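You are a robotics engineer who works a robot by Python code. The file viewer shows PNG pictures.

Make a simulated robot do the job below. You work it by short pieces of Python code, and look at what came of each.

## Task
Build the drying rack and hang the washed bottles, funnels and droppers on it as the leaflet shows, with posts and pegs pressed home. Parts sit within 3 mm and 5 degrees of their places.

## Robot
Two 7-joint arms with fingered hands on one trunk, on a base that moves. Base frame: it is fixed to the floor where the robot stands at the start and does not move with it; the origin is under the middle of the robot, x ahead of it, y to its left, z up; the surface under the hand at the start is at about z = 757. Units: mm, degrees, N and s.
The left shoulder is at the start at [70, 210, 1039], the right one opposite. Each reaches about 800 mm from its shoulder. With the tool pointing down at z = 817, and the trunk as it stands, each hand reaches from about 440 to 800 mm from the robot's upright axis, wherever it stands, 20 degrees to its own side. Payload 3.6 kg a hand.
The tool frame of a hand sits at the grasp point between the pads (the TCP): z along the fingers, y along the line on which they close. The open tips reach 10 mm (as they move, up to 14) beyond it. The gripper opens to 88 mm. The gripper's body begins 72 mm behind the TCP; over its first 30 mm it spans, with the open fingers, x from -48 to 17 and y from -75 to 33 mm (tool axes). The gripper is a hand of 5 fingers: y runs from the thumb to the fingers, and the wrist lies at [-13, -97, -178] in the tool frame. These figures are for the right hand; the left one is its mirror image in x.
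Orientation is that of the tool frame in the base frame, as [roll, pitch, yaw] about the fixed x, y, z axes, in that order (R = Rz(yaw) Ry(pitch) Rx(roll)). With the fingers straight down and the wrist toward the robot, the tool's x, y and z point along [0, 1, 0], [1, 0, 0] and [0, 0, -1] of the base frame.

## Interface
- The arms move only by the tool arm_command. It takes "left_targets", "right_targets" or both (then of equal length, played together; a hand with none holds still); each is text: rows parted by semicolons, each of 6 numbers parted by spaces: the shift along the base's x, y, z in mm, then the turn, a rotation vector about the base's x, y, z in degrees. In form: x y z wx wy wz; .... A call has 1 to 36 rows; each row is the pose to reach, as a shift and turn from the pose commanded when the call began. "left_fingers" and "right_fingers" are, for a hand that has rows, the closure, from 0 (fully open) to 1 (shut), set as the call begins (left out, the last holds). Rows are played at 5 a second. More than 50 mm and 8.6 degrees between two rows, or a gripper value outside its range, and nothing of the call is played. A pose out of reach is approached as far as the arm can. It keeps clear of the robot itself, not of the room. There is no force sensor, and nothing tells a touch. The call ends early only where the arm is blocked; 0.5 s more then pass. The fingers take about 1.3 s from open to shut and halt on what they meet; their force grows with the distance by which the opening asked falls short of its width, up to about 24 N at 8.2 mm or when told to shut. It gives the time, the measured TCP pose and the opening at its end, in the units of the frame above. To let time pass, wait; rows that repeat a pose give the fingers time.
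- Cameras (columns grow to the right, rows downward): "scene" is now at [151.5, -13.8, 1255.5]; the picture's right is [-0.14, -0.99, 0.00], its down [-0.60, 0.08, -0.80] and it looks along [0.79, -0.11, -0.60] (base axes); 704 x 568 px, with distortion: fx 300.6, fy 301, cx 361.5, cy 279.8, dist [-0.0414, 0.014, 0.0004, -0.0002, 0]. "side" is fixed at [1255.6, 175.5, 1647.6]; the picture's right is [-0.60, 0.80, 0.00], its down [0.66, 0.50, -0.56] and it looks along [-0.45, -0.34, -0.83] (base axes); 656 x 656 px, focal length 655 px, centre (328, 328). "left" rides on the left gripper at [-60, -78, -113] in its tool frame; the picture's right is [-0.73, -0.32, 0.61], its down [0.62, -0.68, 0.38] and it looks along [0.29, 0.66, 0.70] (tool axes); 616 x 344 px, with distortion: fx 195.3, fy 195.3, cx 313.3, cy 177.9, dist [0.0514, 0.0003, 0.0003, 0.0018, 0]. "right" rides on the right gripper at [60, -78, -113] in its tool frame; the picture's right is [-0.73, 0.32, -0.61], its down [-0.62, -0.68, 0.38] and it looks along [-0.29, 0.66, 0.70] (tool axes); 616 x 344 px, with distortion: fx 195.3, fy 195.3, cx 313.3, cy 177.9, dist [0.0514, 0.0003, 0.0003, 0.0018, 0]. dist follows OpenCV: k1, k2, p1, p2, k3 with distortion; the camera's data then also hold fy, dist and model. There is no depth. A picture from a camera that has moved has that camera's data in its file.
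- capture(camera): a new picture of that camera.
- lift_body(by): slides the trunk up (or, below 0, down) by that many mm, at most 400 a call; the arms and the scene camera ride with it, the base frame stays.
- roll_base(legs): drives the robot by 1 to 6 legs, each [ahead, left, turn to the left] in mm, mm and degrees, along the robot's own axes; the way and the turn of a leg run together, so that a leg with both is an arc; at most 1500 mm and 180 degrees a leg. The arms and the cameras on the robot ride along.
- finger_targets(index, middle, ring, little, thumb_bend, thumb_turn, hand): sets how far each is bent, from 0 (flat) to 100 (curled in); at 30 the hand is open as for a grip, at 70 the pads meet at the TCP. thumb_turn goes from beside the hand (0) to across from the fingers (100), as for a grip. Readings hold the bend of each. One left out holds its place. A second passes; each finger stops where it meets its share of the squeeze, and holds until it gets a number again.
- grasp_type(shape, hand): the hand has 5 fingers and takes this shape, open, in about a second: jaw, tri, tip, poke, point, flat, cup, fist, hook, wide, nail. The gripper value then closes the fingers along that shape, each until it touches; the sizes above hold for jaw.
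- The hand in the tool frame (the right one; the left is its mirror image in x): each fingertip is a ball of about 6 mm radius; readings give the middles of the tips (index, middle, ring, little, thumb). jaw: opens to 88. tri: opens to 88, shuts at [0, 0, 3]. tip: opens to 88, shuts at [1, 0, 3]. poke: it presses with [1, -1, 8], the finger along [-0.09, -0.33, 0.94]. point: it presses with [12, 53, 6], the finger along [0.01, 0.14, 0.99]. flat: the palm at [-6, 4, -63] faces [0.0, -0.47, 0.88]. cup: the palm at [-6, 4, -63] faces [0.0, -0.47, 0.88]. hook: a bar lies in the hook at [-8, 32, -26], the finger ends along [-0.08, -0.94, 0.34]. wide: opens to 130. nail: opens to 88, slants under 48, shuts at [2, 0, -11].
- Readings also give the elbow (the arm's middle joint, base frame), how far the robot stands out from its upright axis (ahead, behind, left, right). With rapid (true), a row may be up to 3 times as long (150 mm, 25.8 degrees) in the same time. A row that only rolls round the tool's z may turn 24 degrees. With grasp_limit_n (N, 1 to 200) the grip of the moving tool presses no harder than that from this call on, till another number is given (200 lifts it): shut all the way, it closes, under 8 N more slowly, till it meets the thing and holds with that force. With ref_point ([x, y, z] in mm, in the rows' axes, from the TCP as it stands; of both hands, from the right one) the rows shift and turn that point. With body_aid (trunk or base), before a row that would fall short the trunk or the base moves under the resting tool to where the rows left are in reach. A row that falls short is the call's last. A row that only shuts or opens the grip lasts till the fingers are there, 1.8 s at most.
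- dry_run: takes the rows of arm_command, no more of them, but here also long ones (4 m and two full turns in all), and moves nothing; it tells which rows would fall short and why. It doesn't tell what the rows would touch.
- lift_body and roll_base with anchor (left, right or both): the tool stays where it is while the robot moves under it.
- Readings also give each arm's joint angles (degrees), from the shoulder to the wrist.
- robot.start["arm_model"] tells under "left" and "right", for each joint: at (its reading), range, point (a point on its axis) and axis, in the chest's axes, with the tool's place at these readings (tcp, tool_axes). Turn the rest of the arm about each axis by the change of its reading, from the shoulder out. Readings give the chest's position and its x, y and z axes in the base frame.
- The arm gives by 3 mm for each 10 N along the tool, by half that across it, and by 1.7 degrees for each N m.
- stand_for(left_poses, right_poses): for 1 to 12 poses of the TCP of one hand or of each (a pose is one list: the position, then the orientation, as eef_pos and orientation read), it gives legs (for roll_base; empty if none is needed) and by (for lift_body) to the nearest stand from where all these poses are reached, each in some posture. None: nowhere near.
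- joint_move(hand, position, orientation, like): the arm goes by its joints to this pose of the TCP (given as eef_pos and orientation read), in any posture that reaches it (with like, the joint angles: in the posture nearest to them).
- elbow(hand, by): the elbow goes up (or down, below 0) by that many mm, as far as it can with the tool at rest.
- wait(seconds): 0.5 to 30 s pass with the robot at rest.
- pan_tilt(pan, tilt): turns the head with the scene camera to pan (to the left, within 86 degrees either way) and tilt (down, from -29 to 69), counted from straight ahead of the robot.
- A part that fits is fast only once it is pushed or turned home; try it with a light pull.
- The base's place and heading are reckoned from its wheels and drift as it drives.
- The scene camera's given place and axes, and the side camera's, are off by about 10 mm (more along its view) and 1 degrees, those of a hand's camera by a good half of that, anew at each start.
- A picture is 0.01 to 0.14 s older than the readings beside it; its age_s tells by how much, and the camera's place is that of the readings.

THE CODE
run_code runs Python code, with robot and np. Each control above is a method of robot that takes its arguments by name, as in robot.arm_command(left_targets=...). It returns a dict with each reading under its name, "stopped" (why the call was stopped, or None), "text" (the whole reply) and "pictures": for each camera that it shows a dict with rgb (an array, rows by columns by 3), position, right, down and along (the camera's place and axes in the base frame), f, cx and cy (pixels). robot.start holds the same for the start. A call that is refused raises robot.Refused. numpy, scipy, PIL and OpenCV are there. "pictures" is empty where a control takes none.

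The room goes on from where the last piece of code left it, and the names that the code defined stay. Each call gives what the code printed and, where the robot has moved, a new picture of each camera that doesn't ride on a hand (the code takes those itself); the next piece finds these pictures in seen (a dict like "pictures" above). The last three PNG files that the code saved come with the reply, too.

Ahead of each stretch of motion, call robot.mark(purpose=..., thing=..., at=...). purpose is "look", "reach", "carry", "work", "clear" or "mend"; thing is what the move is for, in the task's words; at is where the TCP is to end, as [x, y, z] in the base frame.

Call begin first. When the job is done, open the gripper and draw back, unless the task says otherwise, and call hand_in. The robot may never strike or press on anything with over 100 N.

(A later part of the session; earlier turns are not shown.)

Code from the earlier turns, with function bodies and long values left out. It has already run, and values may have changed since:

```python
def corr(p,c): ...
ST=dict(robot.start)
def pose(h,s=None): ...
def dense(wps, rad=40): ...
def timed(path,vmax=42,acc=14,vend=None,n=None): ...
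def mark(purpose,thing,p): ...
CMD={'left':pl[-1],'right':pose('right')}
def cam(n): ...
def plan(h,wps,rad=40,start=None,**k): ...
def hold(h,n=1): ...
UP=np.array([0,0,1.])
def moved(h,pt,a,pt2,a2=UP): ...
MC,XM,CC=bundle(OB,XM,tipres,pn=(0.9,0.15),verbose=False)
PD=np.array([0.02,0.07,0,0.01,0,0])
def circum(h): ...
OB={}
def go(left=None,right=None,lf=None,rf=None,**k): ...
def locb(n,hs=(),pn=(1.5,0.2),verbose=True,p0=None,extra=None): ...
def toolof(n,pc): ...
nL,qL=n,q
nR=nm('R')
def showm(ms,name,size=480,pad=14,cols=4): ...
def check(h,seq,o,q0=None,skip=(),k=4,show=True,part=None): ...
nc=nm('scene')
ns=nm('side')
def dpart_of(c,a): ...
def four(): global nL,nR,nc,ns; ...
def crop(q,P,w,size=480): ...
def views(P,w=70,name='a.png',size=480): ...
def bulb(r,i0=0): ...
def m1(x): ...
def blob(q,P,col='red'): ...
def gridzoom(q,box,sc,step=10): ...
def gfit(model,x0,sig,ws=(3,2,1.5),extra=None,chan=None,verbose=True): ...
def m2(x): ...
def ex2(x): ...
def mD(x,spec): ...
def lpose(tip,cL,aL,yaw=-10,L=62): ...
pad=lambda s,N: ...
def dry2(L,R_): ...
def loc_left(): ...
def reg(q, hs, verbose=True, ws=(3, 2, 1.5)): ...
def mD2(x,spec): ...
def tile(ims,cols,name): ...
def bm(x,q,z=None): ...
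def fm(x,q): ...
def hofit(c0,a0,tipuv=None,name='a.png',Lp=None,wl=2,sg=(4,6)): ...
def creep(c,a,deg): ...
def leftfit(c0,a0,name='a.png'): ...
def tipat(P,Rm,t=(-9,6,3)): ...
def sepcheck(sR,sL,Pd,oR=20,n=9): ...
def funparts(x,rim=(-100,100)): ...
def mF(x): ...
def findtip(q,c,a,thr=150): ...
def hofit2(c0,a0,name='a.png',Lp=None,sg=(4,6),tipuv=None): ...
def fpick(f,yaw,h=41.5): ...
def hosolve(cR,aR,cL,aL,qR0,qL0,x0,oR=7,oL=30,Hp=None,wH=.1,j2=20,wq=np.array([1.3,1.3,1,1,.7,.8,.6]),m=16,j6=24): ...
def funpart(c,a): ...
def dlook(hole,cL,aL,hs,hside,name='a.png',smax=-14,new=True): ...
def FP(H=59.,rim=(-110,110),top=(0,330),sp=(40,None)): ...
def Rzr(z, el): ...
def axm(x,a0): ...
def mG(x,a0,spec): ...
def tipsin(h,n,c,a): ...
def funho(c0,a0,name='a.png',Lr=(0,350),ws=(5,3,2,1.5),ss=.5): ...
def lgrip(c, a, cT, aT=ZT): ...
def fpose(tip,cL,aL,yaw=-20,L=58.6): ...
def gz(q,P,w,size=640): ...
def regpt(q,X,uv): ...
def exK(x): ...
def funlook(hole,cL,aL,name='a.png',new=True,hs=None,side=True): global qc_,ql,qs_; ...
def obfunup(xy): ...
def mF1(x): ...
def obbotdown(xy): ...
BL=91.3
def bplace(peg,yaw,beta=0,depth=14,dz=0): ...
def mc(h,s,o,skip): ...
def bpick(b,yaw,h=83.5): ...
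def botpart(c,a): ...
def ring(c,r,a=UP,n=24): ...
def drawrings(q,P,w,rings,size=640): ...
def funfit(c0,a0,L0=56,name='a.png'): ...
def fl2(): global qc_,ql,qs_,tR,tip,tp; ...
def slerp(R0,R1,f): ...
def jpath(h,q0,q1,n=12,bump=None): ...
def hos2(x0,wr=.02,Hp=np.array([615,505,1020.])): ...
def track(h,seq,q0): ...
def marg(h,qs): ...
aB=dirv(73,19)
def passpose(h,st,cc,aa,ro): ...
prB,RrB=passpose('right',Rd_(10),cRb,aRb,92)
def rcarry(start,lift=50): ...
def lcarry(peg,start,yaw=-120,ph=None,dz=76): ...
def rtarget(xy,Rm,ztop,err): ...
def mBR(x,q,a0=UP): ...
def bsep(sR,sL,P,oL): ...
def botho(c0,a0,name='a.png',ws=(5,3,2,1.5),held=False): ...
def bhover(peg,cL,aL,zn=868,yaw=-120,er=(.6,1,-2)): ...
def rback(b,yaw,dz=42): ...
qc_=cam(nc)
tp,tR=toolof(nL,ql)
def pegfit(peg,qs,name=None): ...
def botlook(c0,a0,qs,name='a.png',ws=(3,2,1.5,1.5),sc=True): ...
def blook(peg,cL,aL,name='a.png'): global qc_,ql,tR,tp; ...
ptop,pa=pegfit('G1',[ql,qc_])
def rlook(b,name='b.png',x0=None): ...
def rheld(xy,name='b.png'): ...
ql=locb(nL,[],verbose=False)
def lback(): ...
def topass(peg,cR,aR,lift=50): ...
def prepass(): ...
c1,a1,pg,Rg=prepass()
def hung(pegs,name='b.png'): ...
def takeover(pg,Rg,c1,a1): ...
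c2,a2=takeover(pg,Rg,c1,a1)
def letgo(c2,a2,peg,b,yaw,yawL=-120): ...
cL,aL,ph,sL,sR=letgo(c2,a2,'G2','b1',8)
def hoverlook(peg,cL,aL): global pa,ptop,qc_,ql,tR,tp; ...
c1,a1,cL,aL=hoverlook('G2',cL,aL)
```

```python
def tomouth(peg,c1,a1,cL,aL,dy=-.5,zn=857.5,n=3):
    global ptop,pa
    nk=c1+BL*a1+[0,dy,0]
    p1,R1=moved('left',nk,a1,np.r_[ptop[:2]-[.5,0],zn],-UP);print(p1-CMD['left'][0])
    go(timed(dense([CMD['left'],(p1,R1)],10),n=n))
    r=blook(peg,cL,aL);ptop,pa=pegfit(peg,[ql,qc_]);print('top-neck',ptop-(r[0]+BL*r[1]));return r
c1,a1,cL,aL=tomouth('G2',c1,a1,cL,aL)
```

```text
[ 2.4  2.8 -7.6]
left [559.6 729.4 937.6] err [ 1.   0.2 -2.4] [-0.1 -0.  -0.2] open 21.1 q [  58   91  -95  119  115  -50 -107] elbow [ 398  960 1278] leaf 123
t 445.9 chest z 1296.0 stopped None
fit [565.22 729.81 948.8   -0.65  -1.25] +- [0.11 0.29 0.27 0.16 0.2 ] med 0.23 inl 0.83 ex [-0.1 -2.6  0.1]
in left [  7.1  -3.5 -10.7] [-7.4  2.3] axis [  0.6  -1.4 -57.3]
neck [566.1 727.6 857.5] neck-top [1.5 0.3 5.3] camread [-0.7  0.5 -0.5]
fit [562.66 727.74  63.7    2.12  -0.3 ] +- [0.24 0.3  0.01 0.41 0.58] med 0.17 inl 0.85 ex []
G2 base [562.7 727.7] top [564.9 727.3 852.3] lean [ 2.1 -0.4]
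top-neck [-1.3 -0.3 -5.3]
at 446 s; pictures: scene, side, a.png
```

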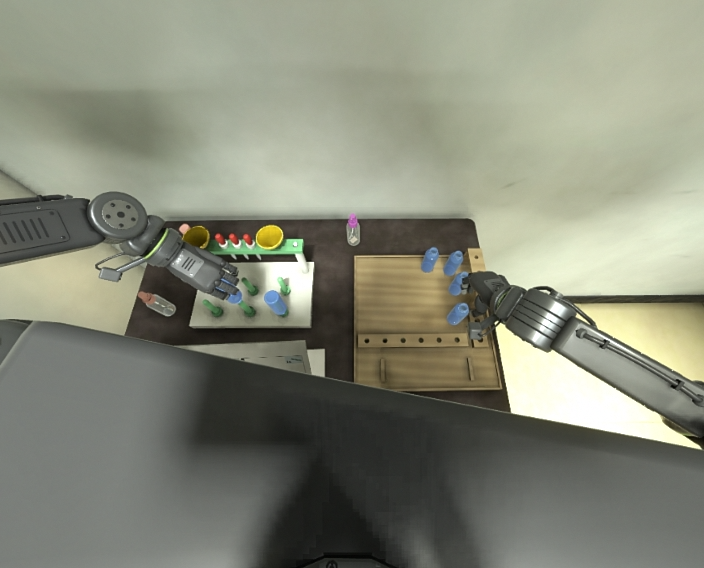

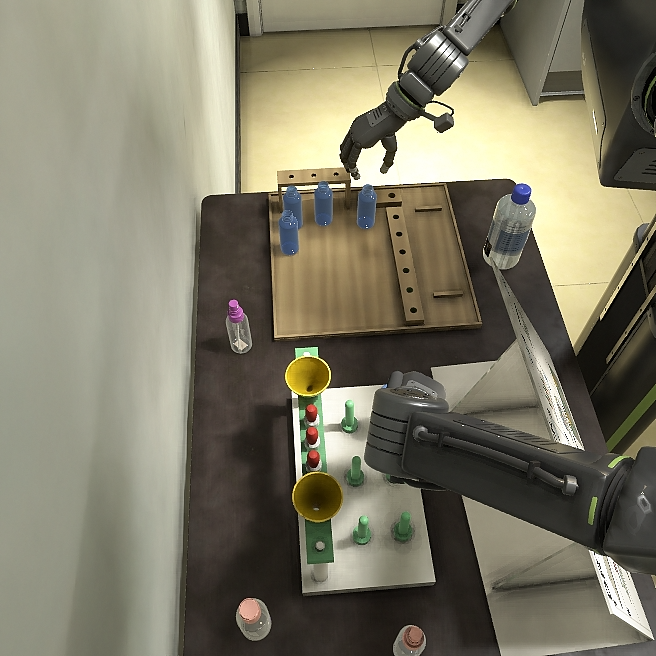

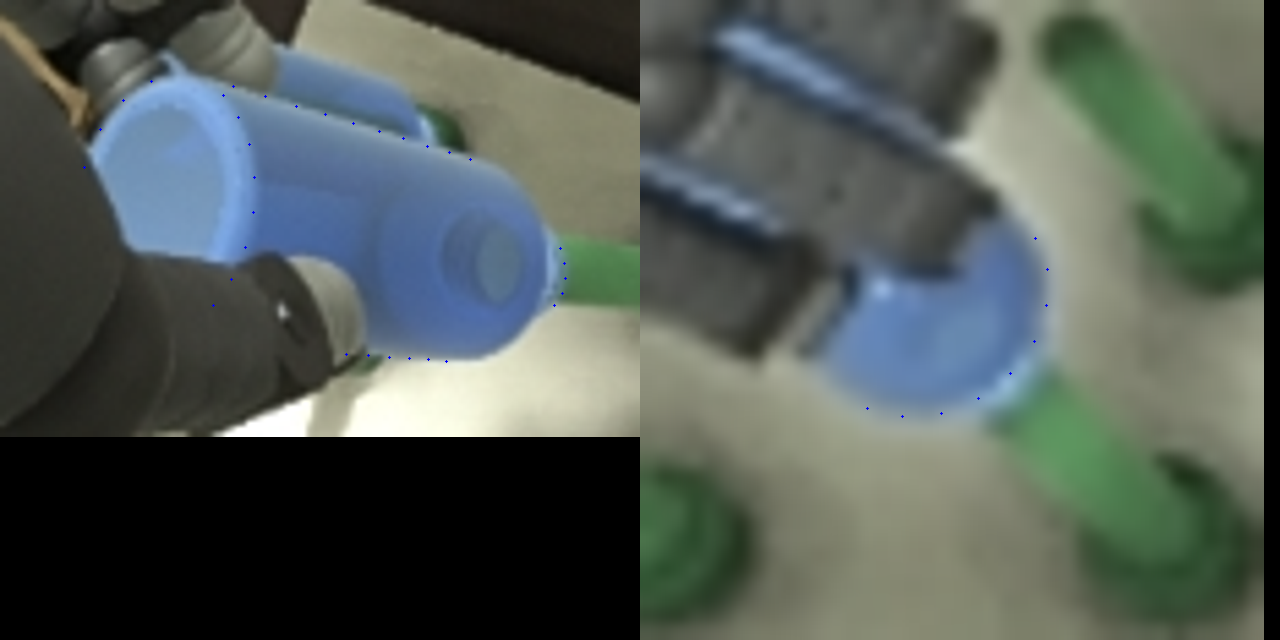

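```python
def starton(peg,c1,a1,cL,aL,b=None):
    d=ptop-(c1+BL*a1);d[2]=0;d=np.clip(d,-2.5,2.5);p0_,R0_=CMD['left'];sR=None;x=None
    if b:
        x=rlook(b,None);assert np.linalg.norm(x[:2]-XM[b][:2])<4
        err=pose('right')[0]-CMD['right'][0];err[2]=0.3;err[:2]=(err[:2]+[-.5,0])/2
        pb,Rb=rtarget(x[:2],CMD['right'][1],856.3,err);print(pb-CMD['right'][0]);sR=plan('right',[(pb,Rb)],vend=(9,10));check('right',sR,34,k=3,skip=(b,))
    go([(p0_+d+[0,0,-2],R0_),(p0_+d+[0,0,-7],R0_),(p0_+d+[0,0,-14],R0_),(p0_+d+[-.4,0,-22],R0_)],sR)
    r=blook(peg,cL,aL)
    if b: x=rlook(b,x0=x[:2]);tipsin('right',nR,np.r_[x[:2],763.7],UP);tpR,tRR=toolof(nR,cam(nR));print('neck in right',tRR.T@(np.r_[x[:2],763.7+x[2]]-tpR))
    return r+(x,)
c1,a1,cL,aL,xb=starton('G2',c1,a1,cL,aL,'b1')
```

```text
fit [550.39 234.41  94.07   8.23] +- [0.25 0.16 0.44 0.04] med 0.23 inl 0.91 ex []
[ -0.8   0.6 -40.7]
right n 4 fails [] step 3 stand:17 b2:25 holder:65 | q [ 12  55 -59 122   8 -54  54] J6 -58.0 -54.0 elbow [ 259.    8. 1107.]
left [556.9 730.8 916.1] err [-0.   2.  -1.9] [-0.1 -0.  -0.1] open 21.1 q [  56   89  -96  116  116  -47 -109] elbow [ 409  958 1275] leaf 110
right [549.3 235.  852.1] err [-0.4 -1.7  0.6] [-0.   0.2 -0.1] open 33.3 q [ 12  55 -58 122   8 -54  54] elbow [ 257    9 1107] leaf 263
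t 447.3 chest z 1296.0 stopped None
fit [563.23 730.15 926.49  -0.06   0.17] +- [0.12 0.31 0.3  0.15 0.19] med 0.24 inl 0.86 ex [-0.2 -1.7  0. ]
in left [  7.3  -3.  -10. ] [-7.5  2.2] axis [  0.7  -1.2 -57.3]
neck [564.3 728.2 835.2] neck-top [ -0.5   0.9 -17. ] camread [ 0.1 -0.1 -0.7]
fit [551.65 235.03  94.56   8.28] +- [0.29 0.17 0.37 0.04] med 0.20 inl 0.80 ex []
right h [86.7 85.1 89.3 98.9 86.3] r [22.8 22.  30.8 40.8 25.6]
neck in right [-2.2  1.7 -5.6]
at 447 s; pictures: scene, side, a.png, b.png
```

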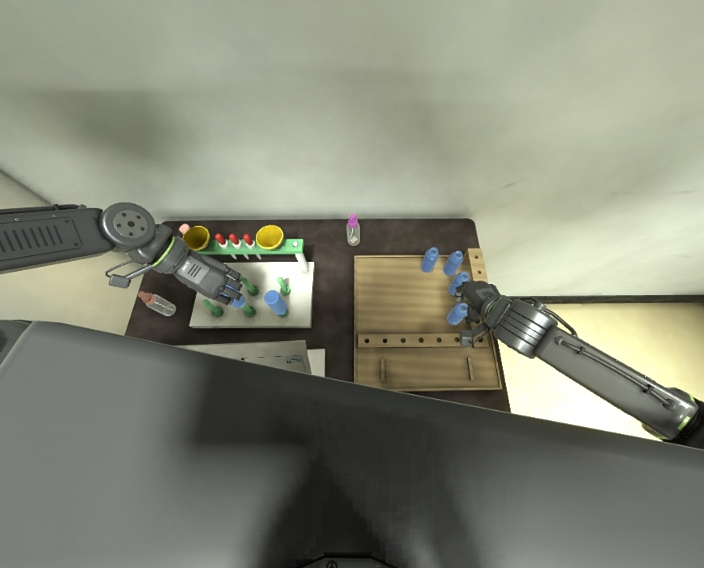

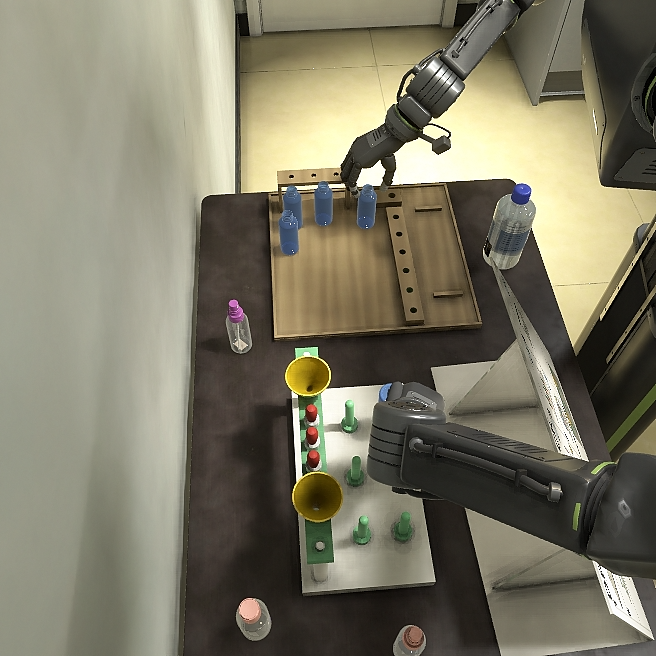

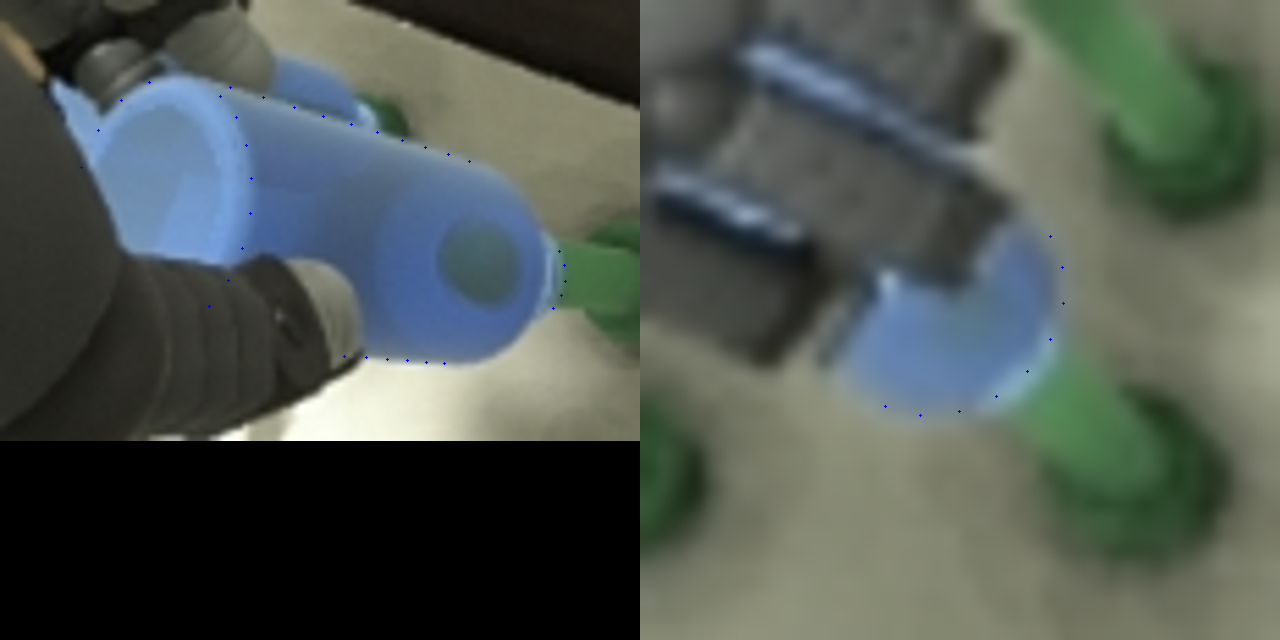

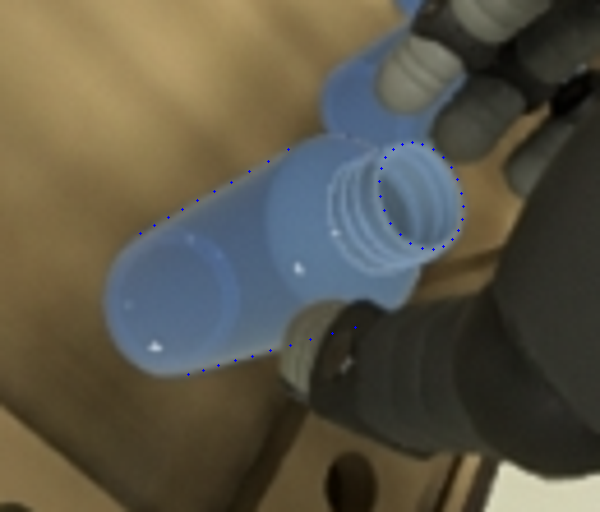

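```python
def seat(peg,c1,a1,cL,aL,xb=None,zt=791.2):
    nk=c1+BL*a1;p0_,R0_=CMD['left'];base=ptop-pa*60
    d=np.r_[base[:2]-nk[:2],zt-nk[2]];d[:2]=np.clip(d[:2],-2.5,2.5);print(d);sR=None
    if xb is not None:
        tpR,tRR=toolof(nR,cam(nR));e=tRR.T@(np.r_[xb[:2],763.7+xb[2]]-tpR)-[-2.2,.7,-6.6];print('right corr',e)
        if np.abs(e).max()>.8: pr_,Rr_=CMD['right'];sR=[(pr_+tRR@e,Rr_)]
    sL=plan('left',[(p0_+d,R0_)],vend=(5,7),vmax=20);check('left',sL,26,k=3,skip=(peg,));mark('carry','bottle',p0_+d)
    go(sL,sR)
    return blook(peg,cL,aL)
c1,a1,cL,aL=seat('G2',c1,a1,cL,aL,xb)
```

```text
[ -1.7  -0.4 -44. ]
right corr [-0.  1.  1.]
left n 5 fails [] step 2 bG1:22 H2:44 G1:45 | q [  52   84  -99  110  116  -42 -113] J6 -47.0 -42.0 elbow [ 425.  953. 1254.]
left [556.2 730.2 870.4] err [ 1.   1.8 -3.6] [-0.1 -0.  -0.1] open 21.1 q [  52   84  -98  110  116  -42 -114] elbow [ 423  952 1254] leaf 88
right [551.  235.9 850. ] err [ 0.3 -0.9 -0.5] [-0.   0.2 -0.1] open 33.3 q [ 12  55 -58 122   8 -54  54] elbow [ 261    6 1104] leaf 263
t 448.7 chest z 1296.0 stopped None
fit [561.87 725.54 883.46   0.08  -0.12] +- [0.11 0.31 0.31 0.15 0.17] med 0.13 inl 0.81 ex [ 1.  -2.4  0.1]
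in left [  7.4  -3.3 -10.6] [-7.5  2.3] axis [  0.5  -1.5 -57.3]
neck [562.6 723.1 792.2] neck-top [ -2.2  -4.2 -60.1] camread [-0.9 -4.4  1.4]
at 449 s; pictures: scene, side, a.png
```

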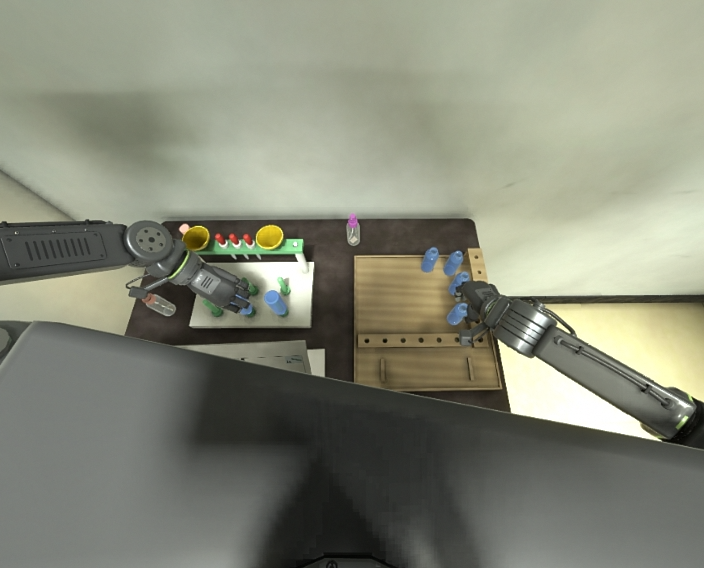

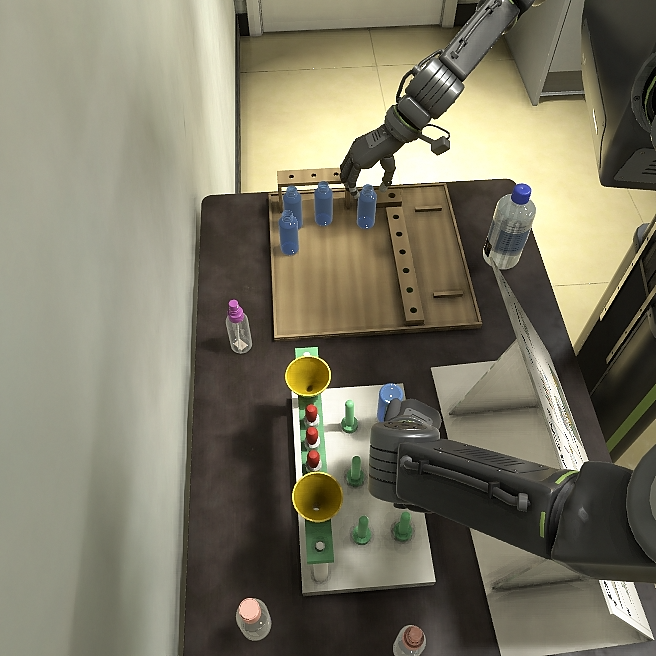

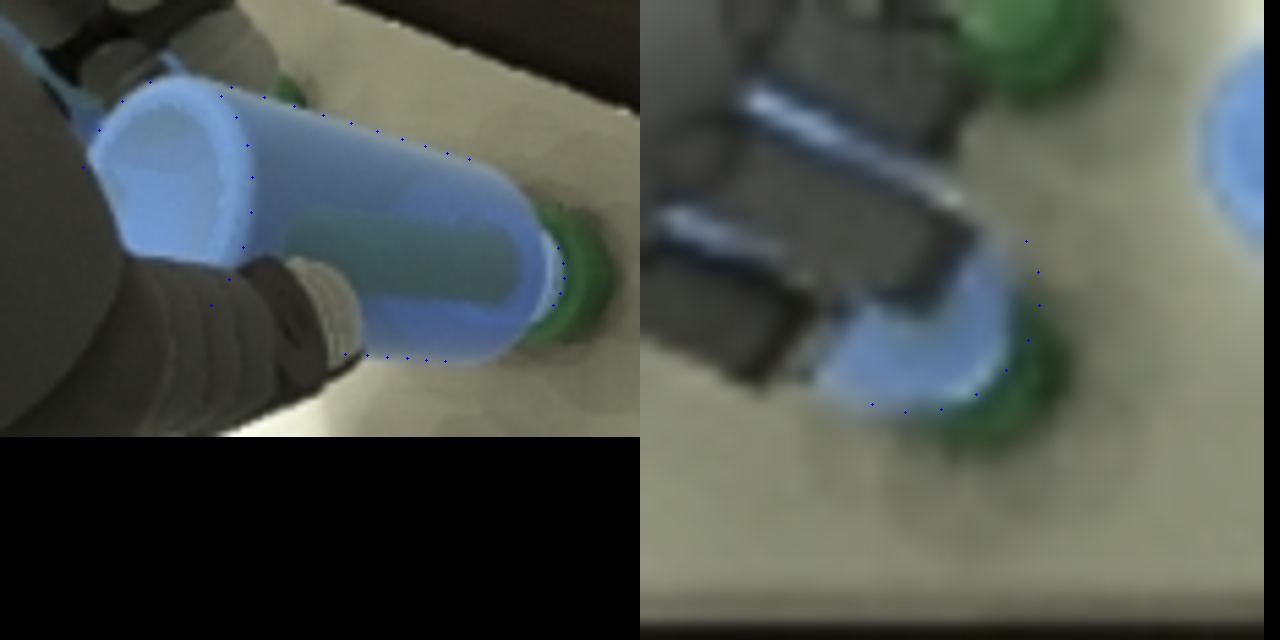

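```python
def swap(peg,b,xb,lift=50):
    mark('clear','bottle',CMD['left'][0]+[0,0,40])
    go(hold('left',1),hold('right',1),lf=1-48/88,rf=1,grasp_limit_n=8)
    four();cR,aR=rheld(xb[:2])
    tile([gz(q,XM[peg]+[0,0,55],70,640) for q in (cam(nL),cam(nc))],2,'a.png')
    OB['b'+peg]=obbotdown(XM[peg][:2]);OB.pop(b,None)
    sL=lback();check('left',sL,48,k=4)
    sR=rcarry(CMD['right'],lift);check('right',sR,12,k=4,part=botpart(cR,aR));print(bsep(sR,sL,botpart(cR,aR),50)[-8:])
    return cR,aR,sL,sR
cR,aR,sL,sR=swap('G2','b1',xb)
```

```text
left [556.3 730.2 870.6] err [ 1.1  1.9 -3.4] [-0.1 -0.  -0.1] open 49.1 q [  52   84  -98  110  116  -42 -114] elbow [ 423  952 1254] leaf 88
right [551.  235.9 850.3] err [ 0.3 -0.9 -0.2] [-0.   0.2 -0.1] open 8.6 q [ 12  55 -58 122   8 -54  54] elbow [ 261    6 1104] leaf 263
t 450.5 chest z 1296.0 stopped None
fit [546.69 233.11 766.19   1.18   1.64] +- [0.26 0.19 0.43 0.17 0.12] med 0.30 inl 0.75 ex []
in right [-3.7 -3.1 83.6] [  1.4   1.2 -57.3] [[4.8, 10.8, 3.3], [-9.8, 10.3, 3.8], [-23.2, 4.8, 0.1], [-36.8, 5.8, -10.2], [1.4, -13.5, 2.5]] (array([-2.1, -0.6]), np.float64(13.351680707406445))
left n 24 fails [] step 14 bG2:7 bG1:20 G2:28 G1:42 | q [ 69  74 -94 128  78 -31  93] J6 -51.0 -30.0 elbow [ 480.  927. 1253.]
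right n 22 fails [] step 8 part-holder:20 stand:27 part-stand:35 b2:35 | q [ -1  32 -37 115  77 -31 101] J6 -61.0 -31.0 elbow [ 240.  104. 1025.]
[92, 74, 57, 43, 34, 29, 28, 26]
at 451 s; pictures: scene, side, b.png, a.png
```

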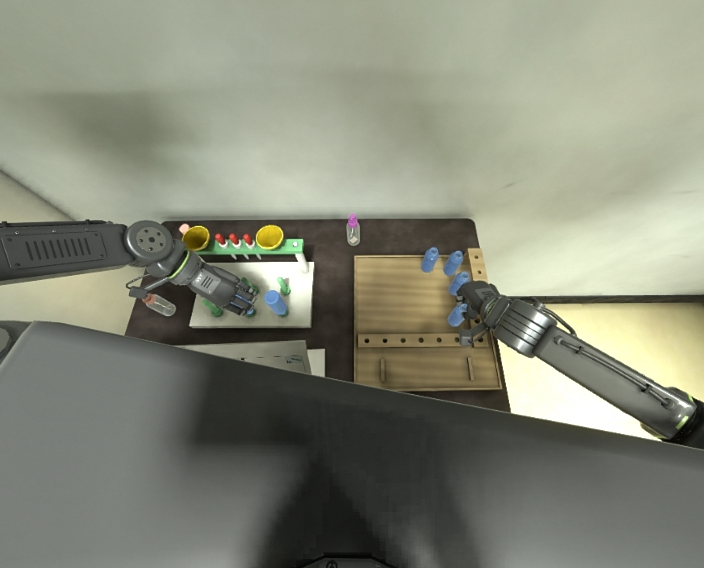

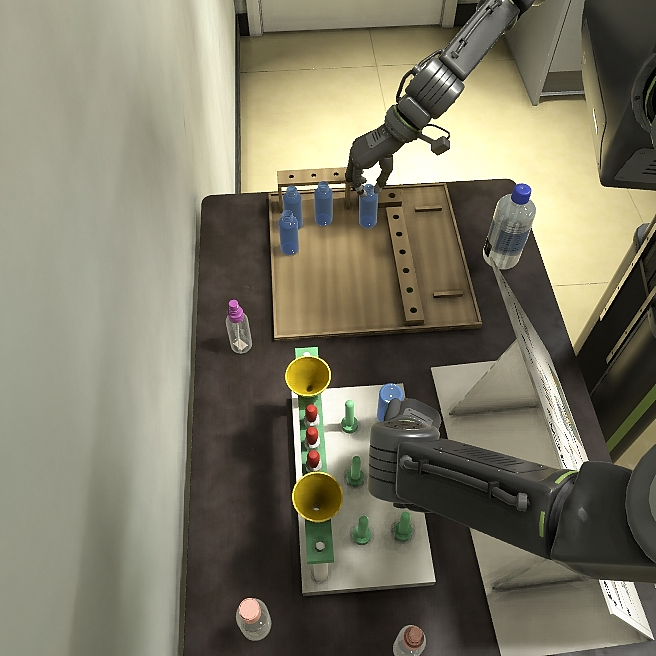

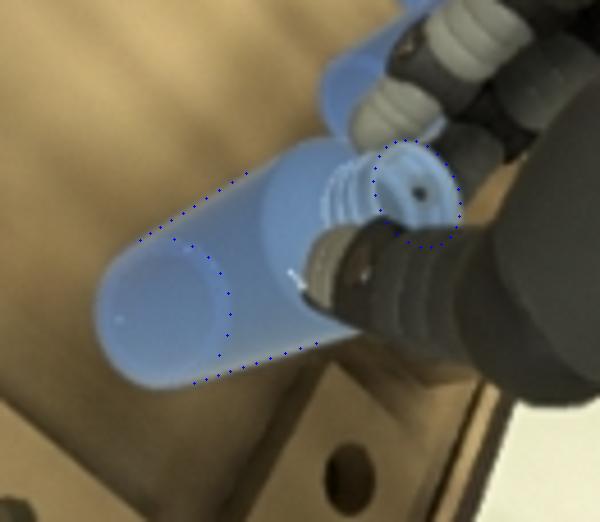

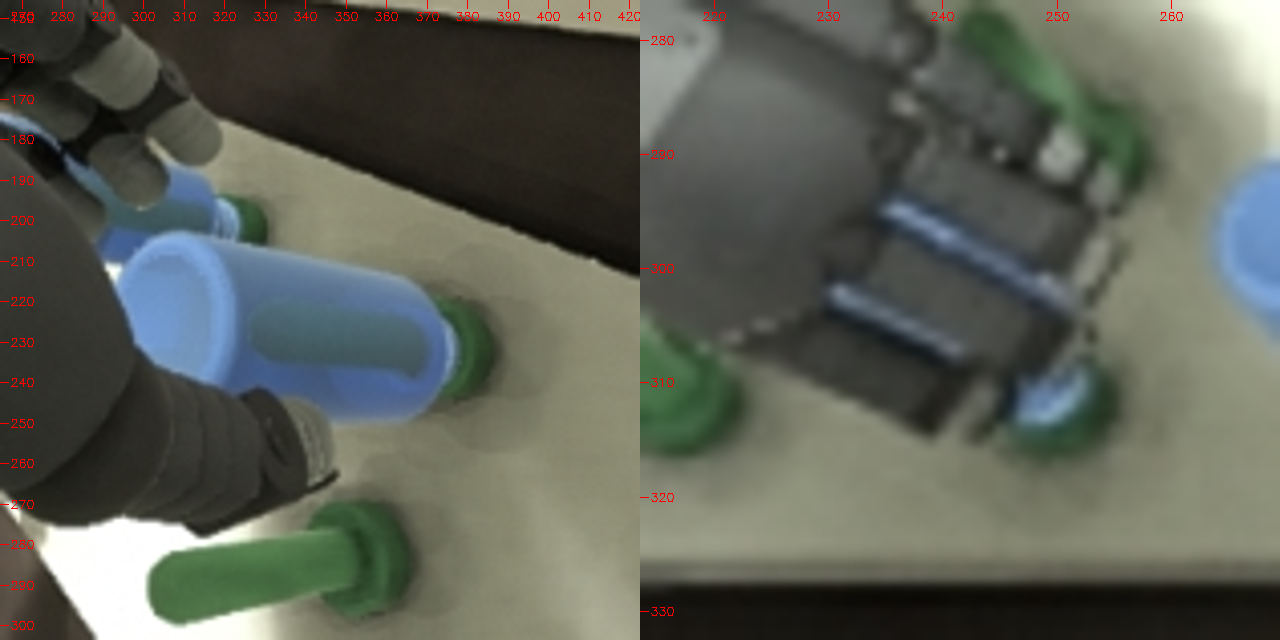

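```python
mark('carry','bottle',prB)
go(sL,sR)
cLb=np.array([3.2,-.8,-12.]);c1,a1,pg,Rg=prepass()
def hung(pegs,name='b.png',extra=()):
    qs=[corr(cam(ns),PD),cam(nc)]+list(extra);ims=[]
    for pg_ in pegs:
        def m(x):
            a=axm(x,-UP);c=np.r_[x[:2],792.3]-x[2]*a
            return [(q,c,a,[('s',6,16.1,60,16.1,8),('c',1.2,15.7,0,345,16)]) for q in qs]
        x=gfit(m,np.r_[XM[pg_][:2]+[.3,.8],89,0,0],[1,1,2,3,3],ws=(2.5,2,1.5,1.5),verbose=False);a=axm(x,-UP)
        print(pg_,'neck-peg',x[:2]-XM[pg_][:2],'L %.1f'%x[2],'lean',-a[:2]*57.3);ims+=m(x)
    showm(ims,name,420,cols=4)
hung(['G1','G2'])
```

```text
left [ 630.9  528.2 1034.6] err [ 0.9  2.7 -2.3] [0.2 0.1 0.1] open 49.2 q [ 67  74 -93 128  77 -32  93] elbow [ 478  930 1251] leaf 158
right [598.7 422.9 997.4] err [-0.8 -1.2 -0.4] [ 0.   0.  -0.3] open 10.0 q [ -1  31 -37 115  76 -31 101] elbow [ 240  102 1025] leaf 224
t 455.7 chest z 1296.0 stopped None
fit [ 622.76  500.11 1027.59    0.98   -3.23   -0.      0.     -1.22    0.66    0.16    0.07] +- [0.1  0.27 0.46 0.22 0.12] med 0.12 inl 0.98 ex []
R549 in tool [ 0.9 -2.5 86.3] [-1.9  0.5]
L548 in tool [-8.  -0.9 27.3] [-9.6 -0.9]
move [-10.  -38.  -11.3] [ 0.7  0.4 -1.5]
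G1 neck-peg [1.8 2. ] L 87.1 lean [0.4 0.6]
G2 neck-peg [1.6 1. ] L 86.0 lean [2.1 1.3]
at 456 s; pictures: scene, side, a.png, b.png
```

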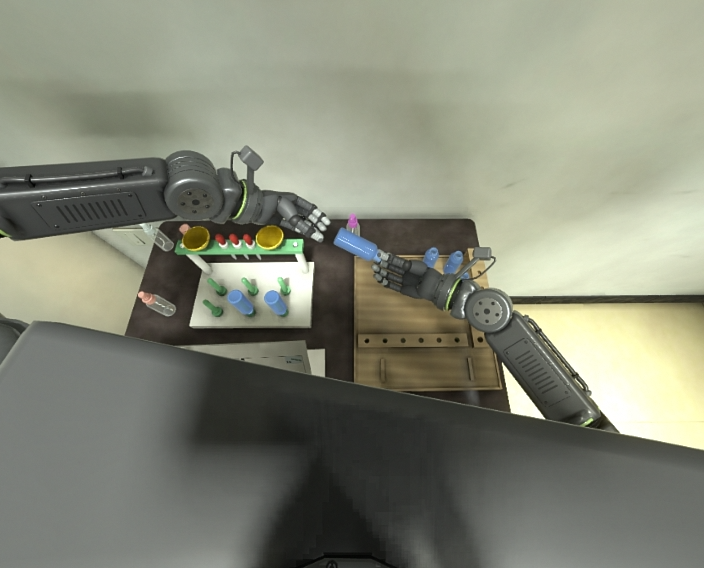

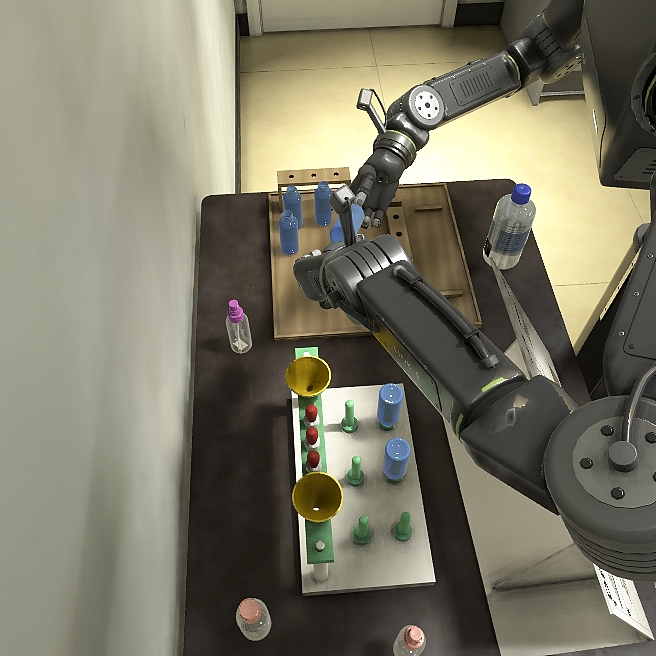

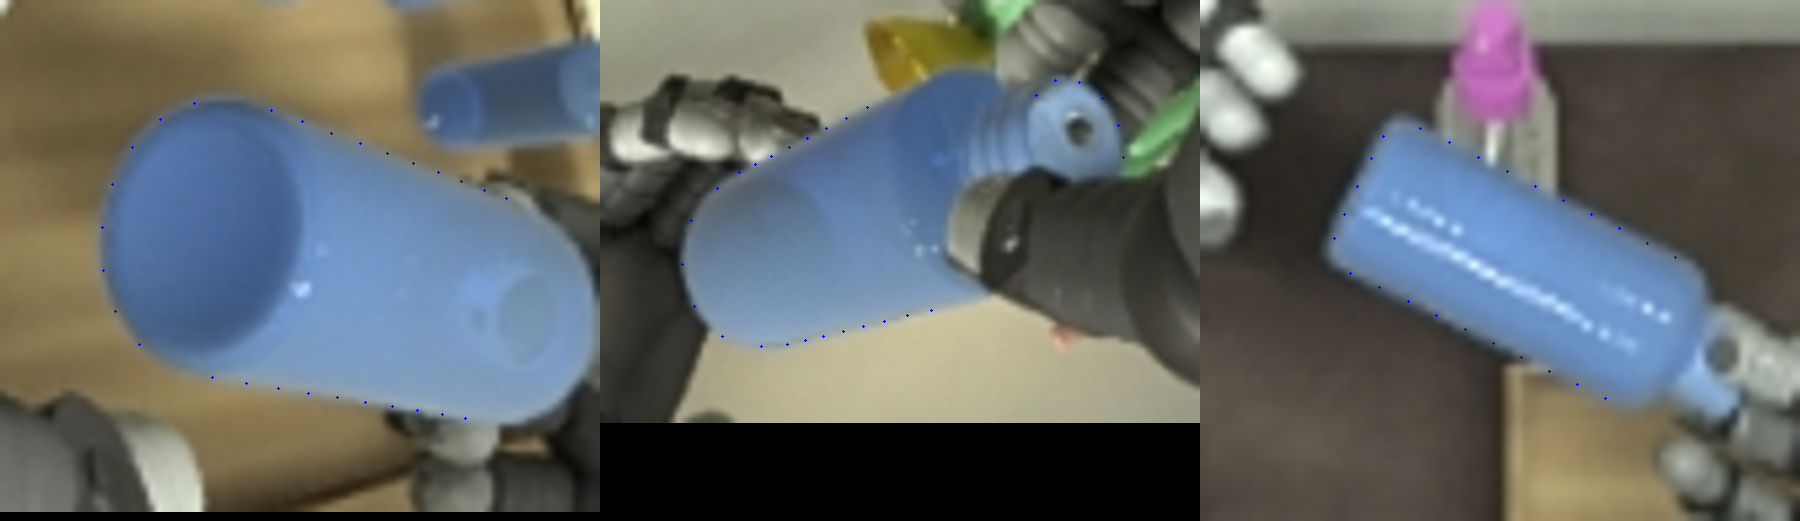

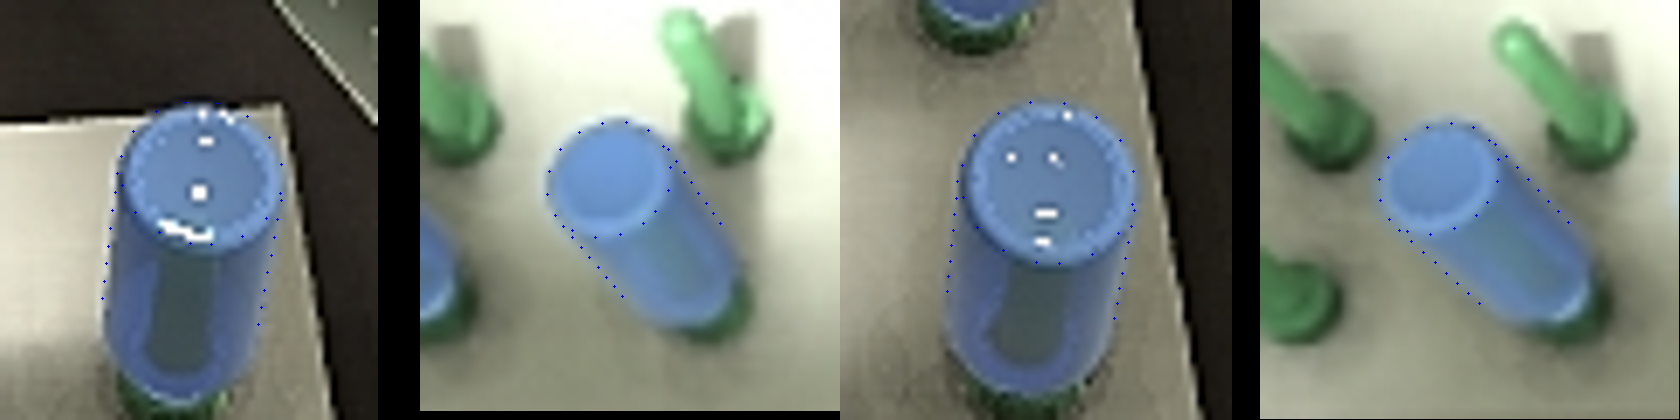

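```python
c2,a2=takeover(pg,Rg,c1,a1)
```

```text
left [ 621.9  488.7 1024.8] err [ 1.9  1.2 -0.8] [ 0.1 -0.2 -0.1] open 49.2 q [ 68  67 -95 128  67 -33 105] elbow [ 505  903 1238] leaf 152
t 457.1 chest z 1296.0 stopped None
base in left [  3.4  -0.6 -11.5]
[16.8 13.   7.3 -5.3 15.2] [31.  31.9 38.1 45.7 30.6]
left [ 621.7  488.5 1025. ] err [ 1.7  0.9 -0.6] [ 0.1 -0.2 -0.1] open 23.0 q [ 68  67 -95 128  67 -33 105] elbow [ 505  903 1238] leaf 152
t 458.7 chest z 1296.0 stopped None
[[-5.2, 17.2, 3.6], [9.2, 18.5, 3.6], [23.7, 11.4, 0.0], [36.4, 13.1, -10.4], [-0.4, -20.2, 2.7]] (array([ 3.7, -0.7]), np.float64(19.950570627807114))
fit [ 621.7   501.69 1027.75   -0.28    0.67    0.      0.     -1.54    1.24   -1.76   -0.33] +- [0.11 0.23 0.5  0.22 0.13] med 0.16 inl 0.91 ex []
R557 in tool [-0.8 -2.5 87.8] [-1.2  0.6]
L556 in tool [  4.9  -1.4 -12.6] [-11.5   0.5]
left h [18.  15.2  8.7 -4.  15.9] r [19.6 21.1 24.5 34.5 19.1]
at 459 s; pictures: scene, side, a.png
```

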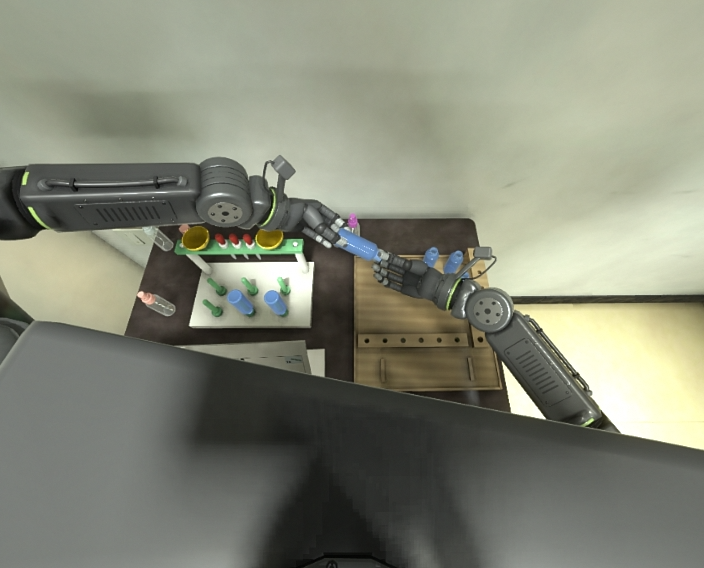

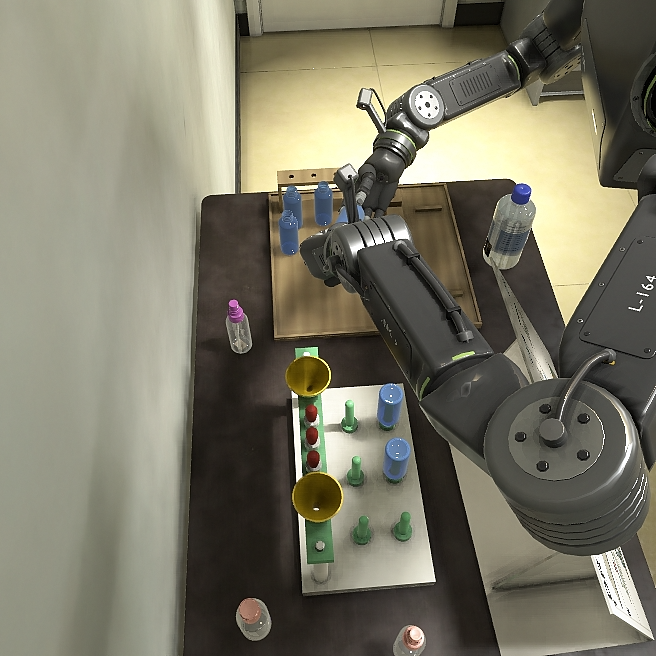

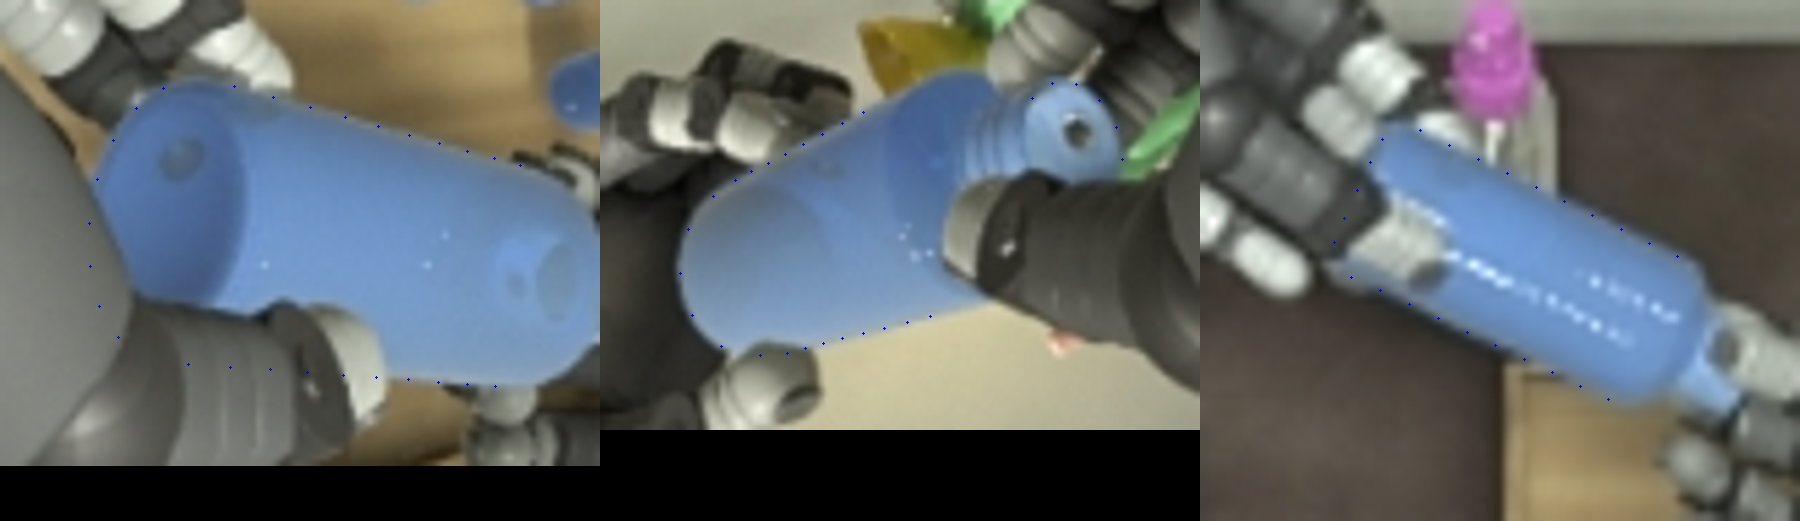

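```python
def letgo(c2,a2,peg,b,yaw,yawL=-120):
    mark('clear','bottle',CMD['right'][0]-aB*25)
    go(right=hold('right',1),rf=0.61)
    four();c2,a2=botho(c2,a2,ws=(3,2,1.5));print(ST['left_opening'],ST['left_fingertips'])
    tp,tR=toolof(nL,cam(nL));cL,aL=tR.T@(c2-tp),tR.T@a2
    aP=aL+[.05,.005,0];aP/=np.linalg.norm(aP);cP=cL+[-1,-.7,-.5]   # the creep seen on the way with the first two
    ph=bhover(peg,cP,aP,zn=866,yaw=yawL,er=(-2,-.3,-2))
    sL=hold('left',1)+lcarry(peg,CMD['left'],ph=ph);check('left',sL,28,k=4,part=botpart(cP,aP))
    if b: sR=rback(b,yaw);check('right',sR,34,k=4);sepcheck(sR,sL,botpart(cL,aL),34,6)
    else: sR=None
    return cP,aP,ph,sL,sR
cL,aL,ph,sL,sR=letgo(c2,a2,'G3','b5',12);dry2(sL,sR)
```

```text
right [598.7 422.1 997.9] err [-0.7 -1.9  0.1] [ 0.   0.  -0.2] open 35.9 q [ -1  32 -37 116  76 -31 101] elbow [ 237  104 1024] leaf 227
t 460.3 chest z 1296.0 stopped None
fit [ 621.86  501.68 1027.57    0.89   -1.15    0.      0.     -1.01    1.13   -1.48   -0.04] +- [0.12 0.23 0.5  0.22 0.14] med 0.16 inl 0.94 ex []
R561 in tool [-0.9 -2.2 87.8] [-2.7  0.8]
L560 in tool [  5.   -1.1 -12.6] [-10.2  -0. ]
22.7 [[-5.6, 18.0, 3.8], [9.2, 18.5, 3.6], [23.0, 11.3, -0.1], [36.4, 13.1, -10.4], [-0.4, -20.2, 2.7]]
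left n 25 fails [] step 16 part-G3:7 part-bG2:36 part-H3:39 F1:60 | q [  64   96 -100  108  125  -61 -122] J6 -64.0 -30.0 elbow [ 372.  967. 1294.]
right n 22 fails [] step 6 b5:30 b3:51 b2:65 stand:84 | q [ 39  37 -67 103  25 -59  43] J6 -64.0 -31.0 elbow [ 386.   56. 1101.]
6/63 24/91 44/112 61/124 83/138 106/153 
DRY: every row is in reach
at 460 s; pictures: scene, side, a.png
```

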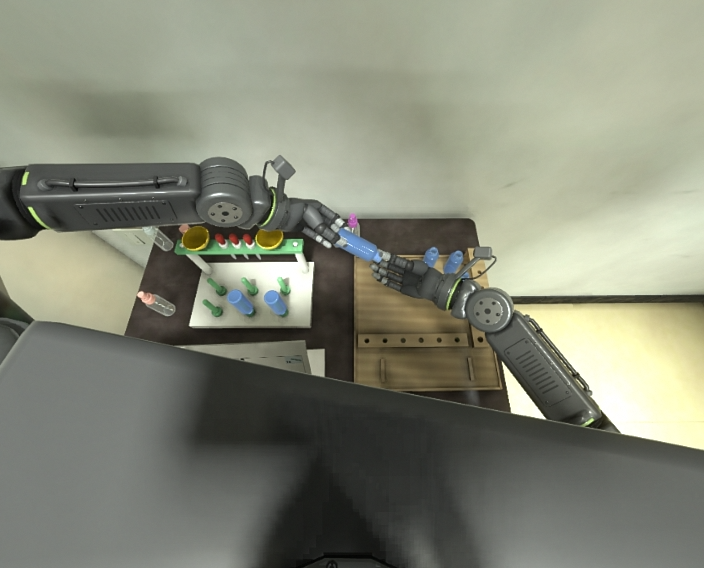

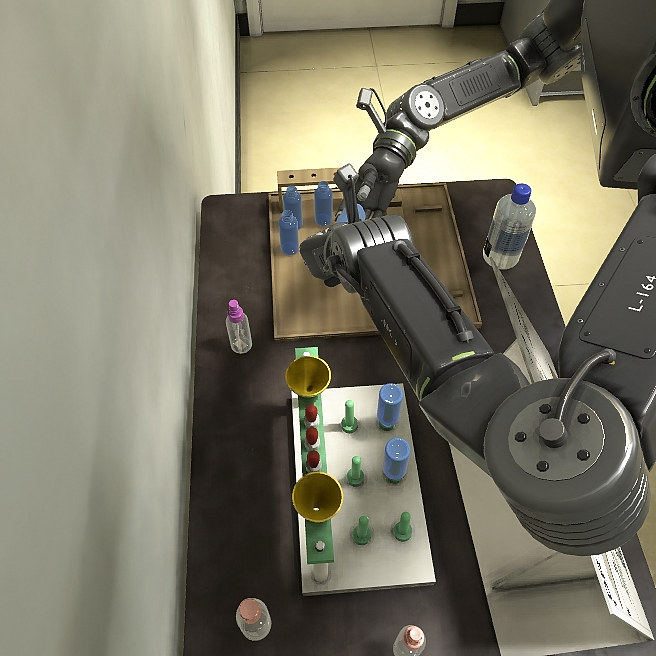

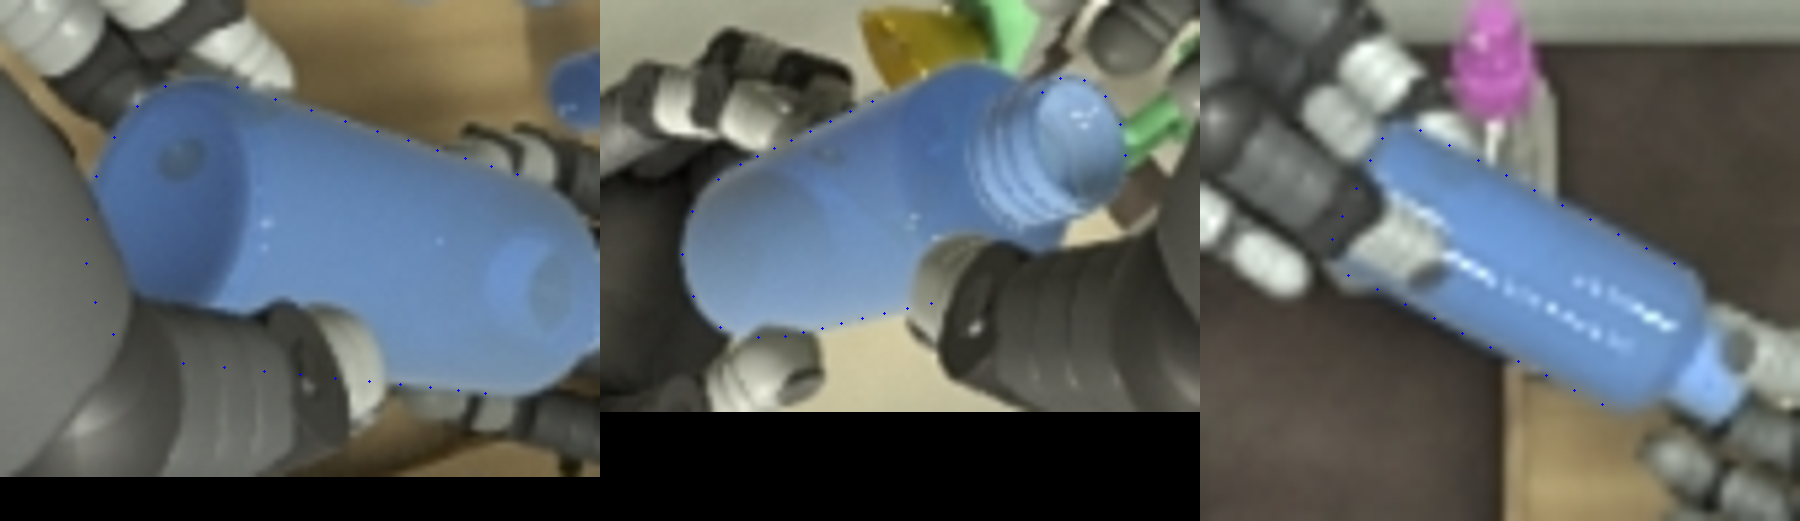

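```python
mark('carry','bottle',ph[0])
go(sL,sR)
c1,a1,cL,aL=hoverlook('G3',cL,aL)
```

```text
left [560.1 807.  942.9] err [-0.2  0.9 -2.9] [0.  0.  0.2] open 23.8 q [  57   97  -94  108  125  -60 -123] elbow [ 375  965 1297] leaf 128
right [688.7 287.2 892.6] err [-1.4 -2.   0.4] [-0.2  0.1  0.1] open 34.5 q [ 39  38 -67 104  25 -59  43] elbow [ 383   55 1102] leaf 263
t 465.9 chest z 1295.0 stopped None
[[-5.2, 16.4, 3.1], [9.2, 18.5, 3.6], [23.0, 11.3, -0.1], [36.4, 13.1, -10.4], [-0.4, -20.2, 2.7]] (array([ 4.7, -0.9]), np.float64(19.93853140235428))
fit [562.36 807.27  63.7    2.51   0.15] +- [0.24 0.37 0.01 0.4  0.63] med 0.18 inl 0.81 ex []
G3 base [562.4 807.3] top [565.  807.3 852.2] lean [2.5 0. ]
fit [563.05 808.59 955.56   1.28   0.12] +- [0.11 0.25 0.24 0.15 0.16] med 0.24 inl 0.83 ex [ 2.7 -1.9 -0.1]
in left [  5.3  -1.3 -12.3] [-8.5  0.8] axis [ -1.4   0.4 -57.3]
neck [560.8 809.2 864.3] neck-top [-4.2  1.9 12. ] camread [-1.   2.4 -0.2]
at 466 s; pictures: scene, side, b.png, a.png
```

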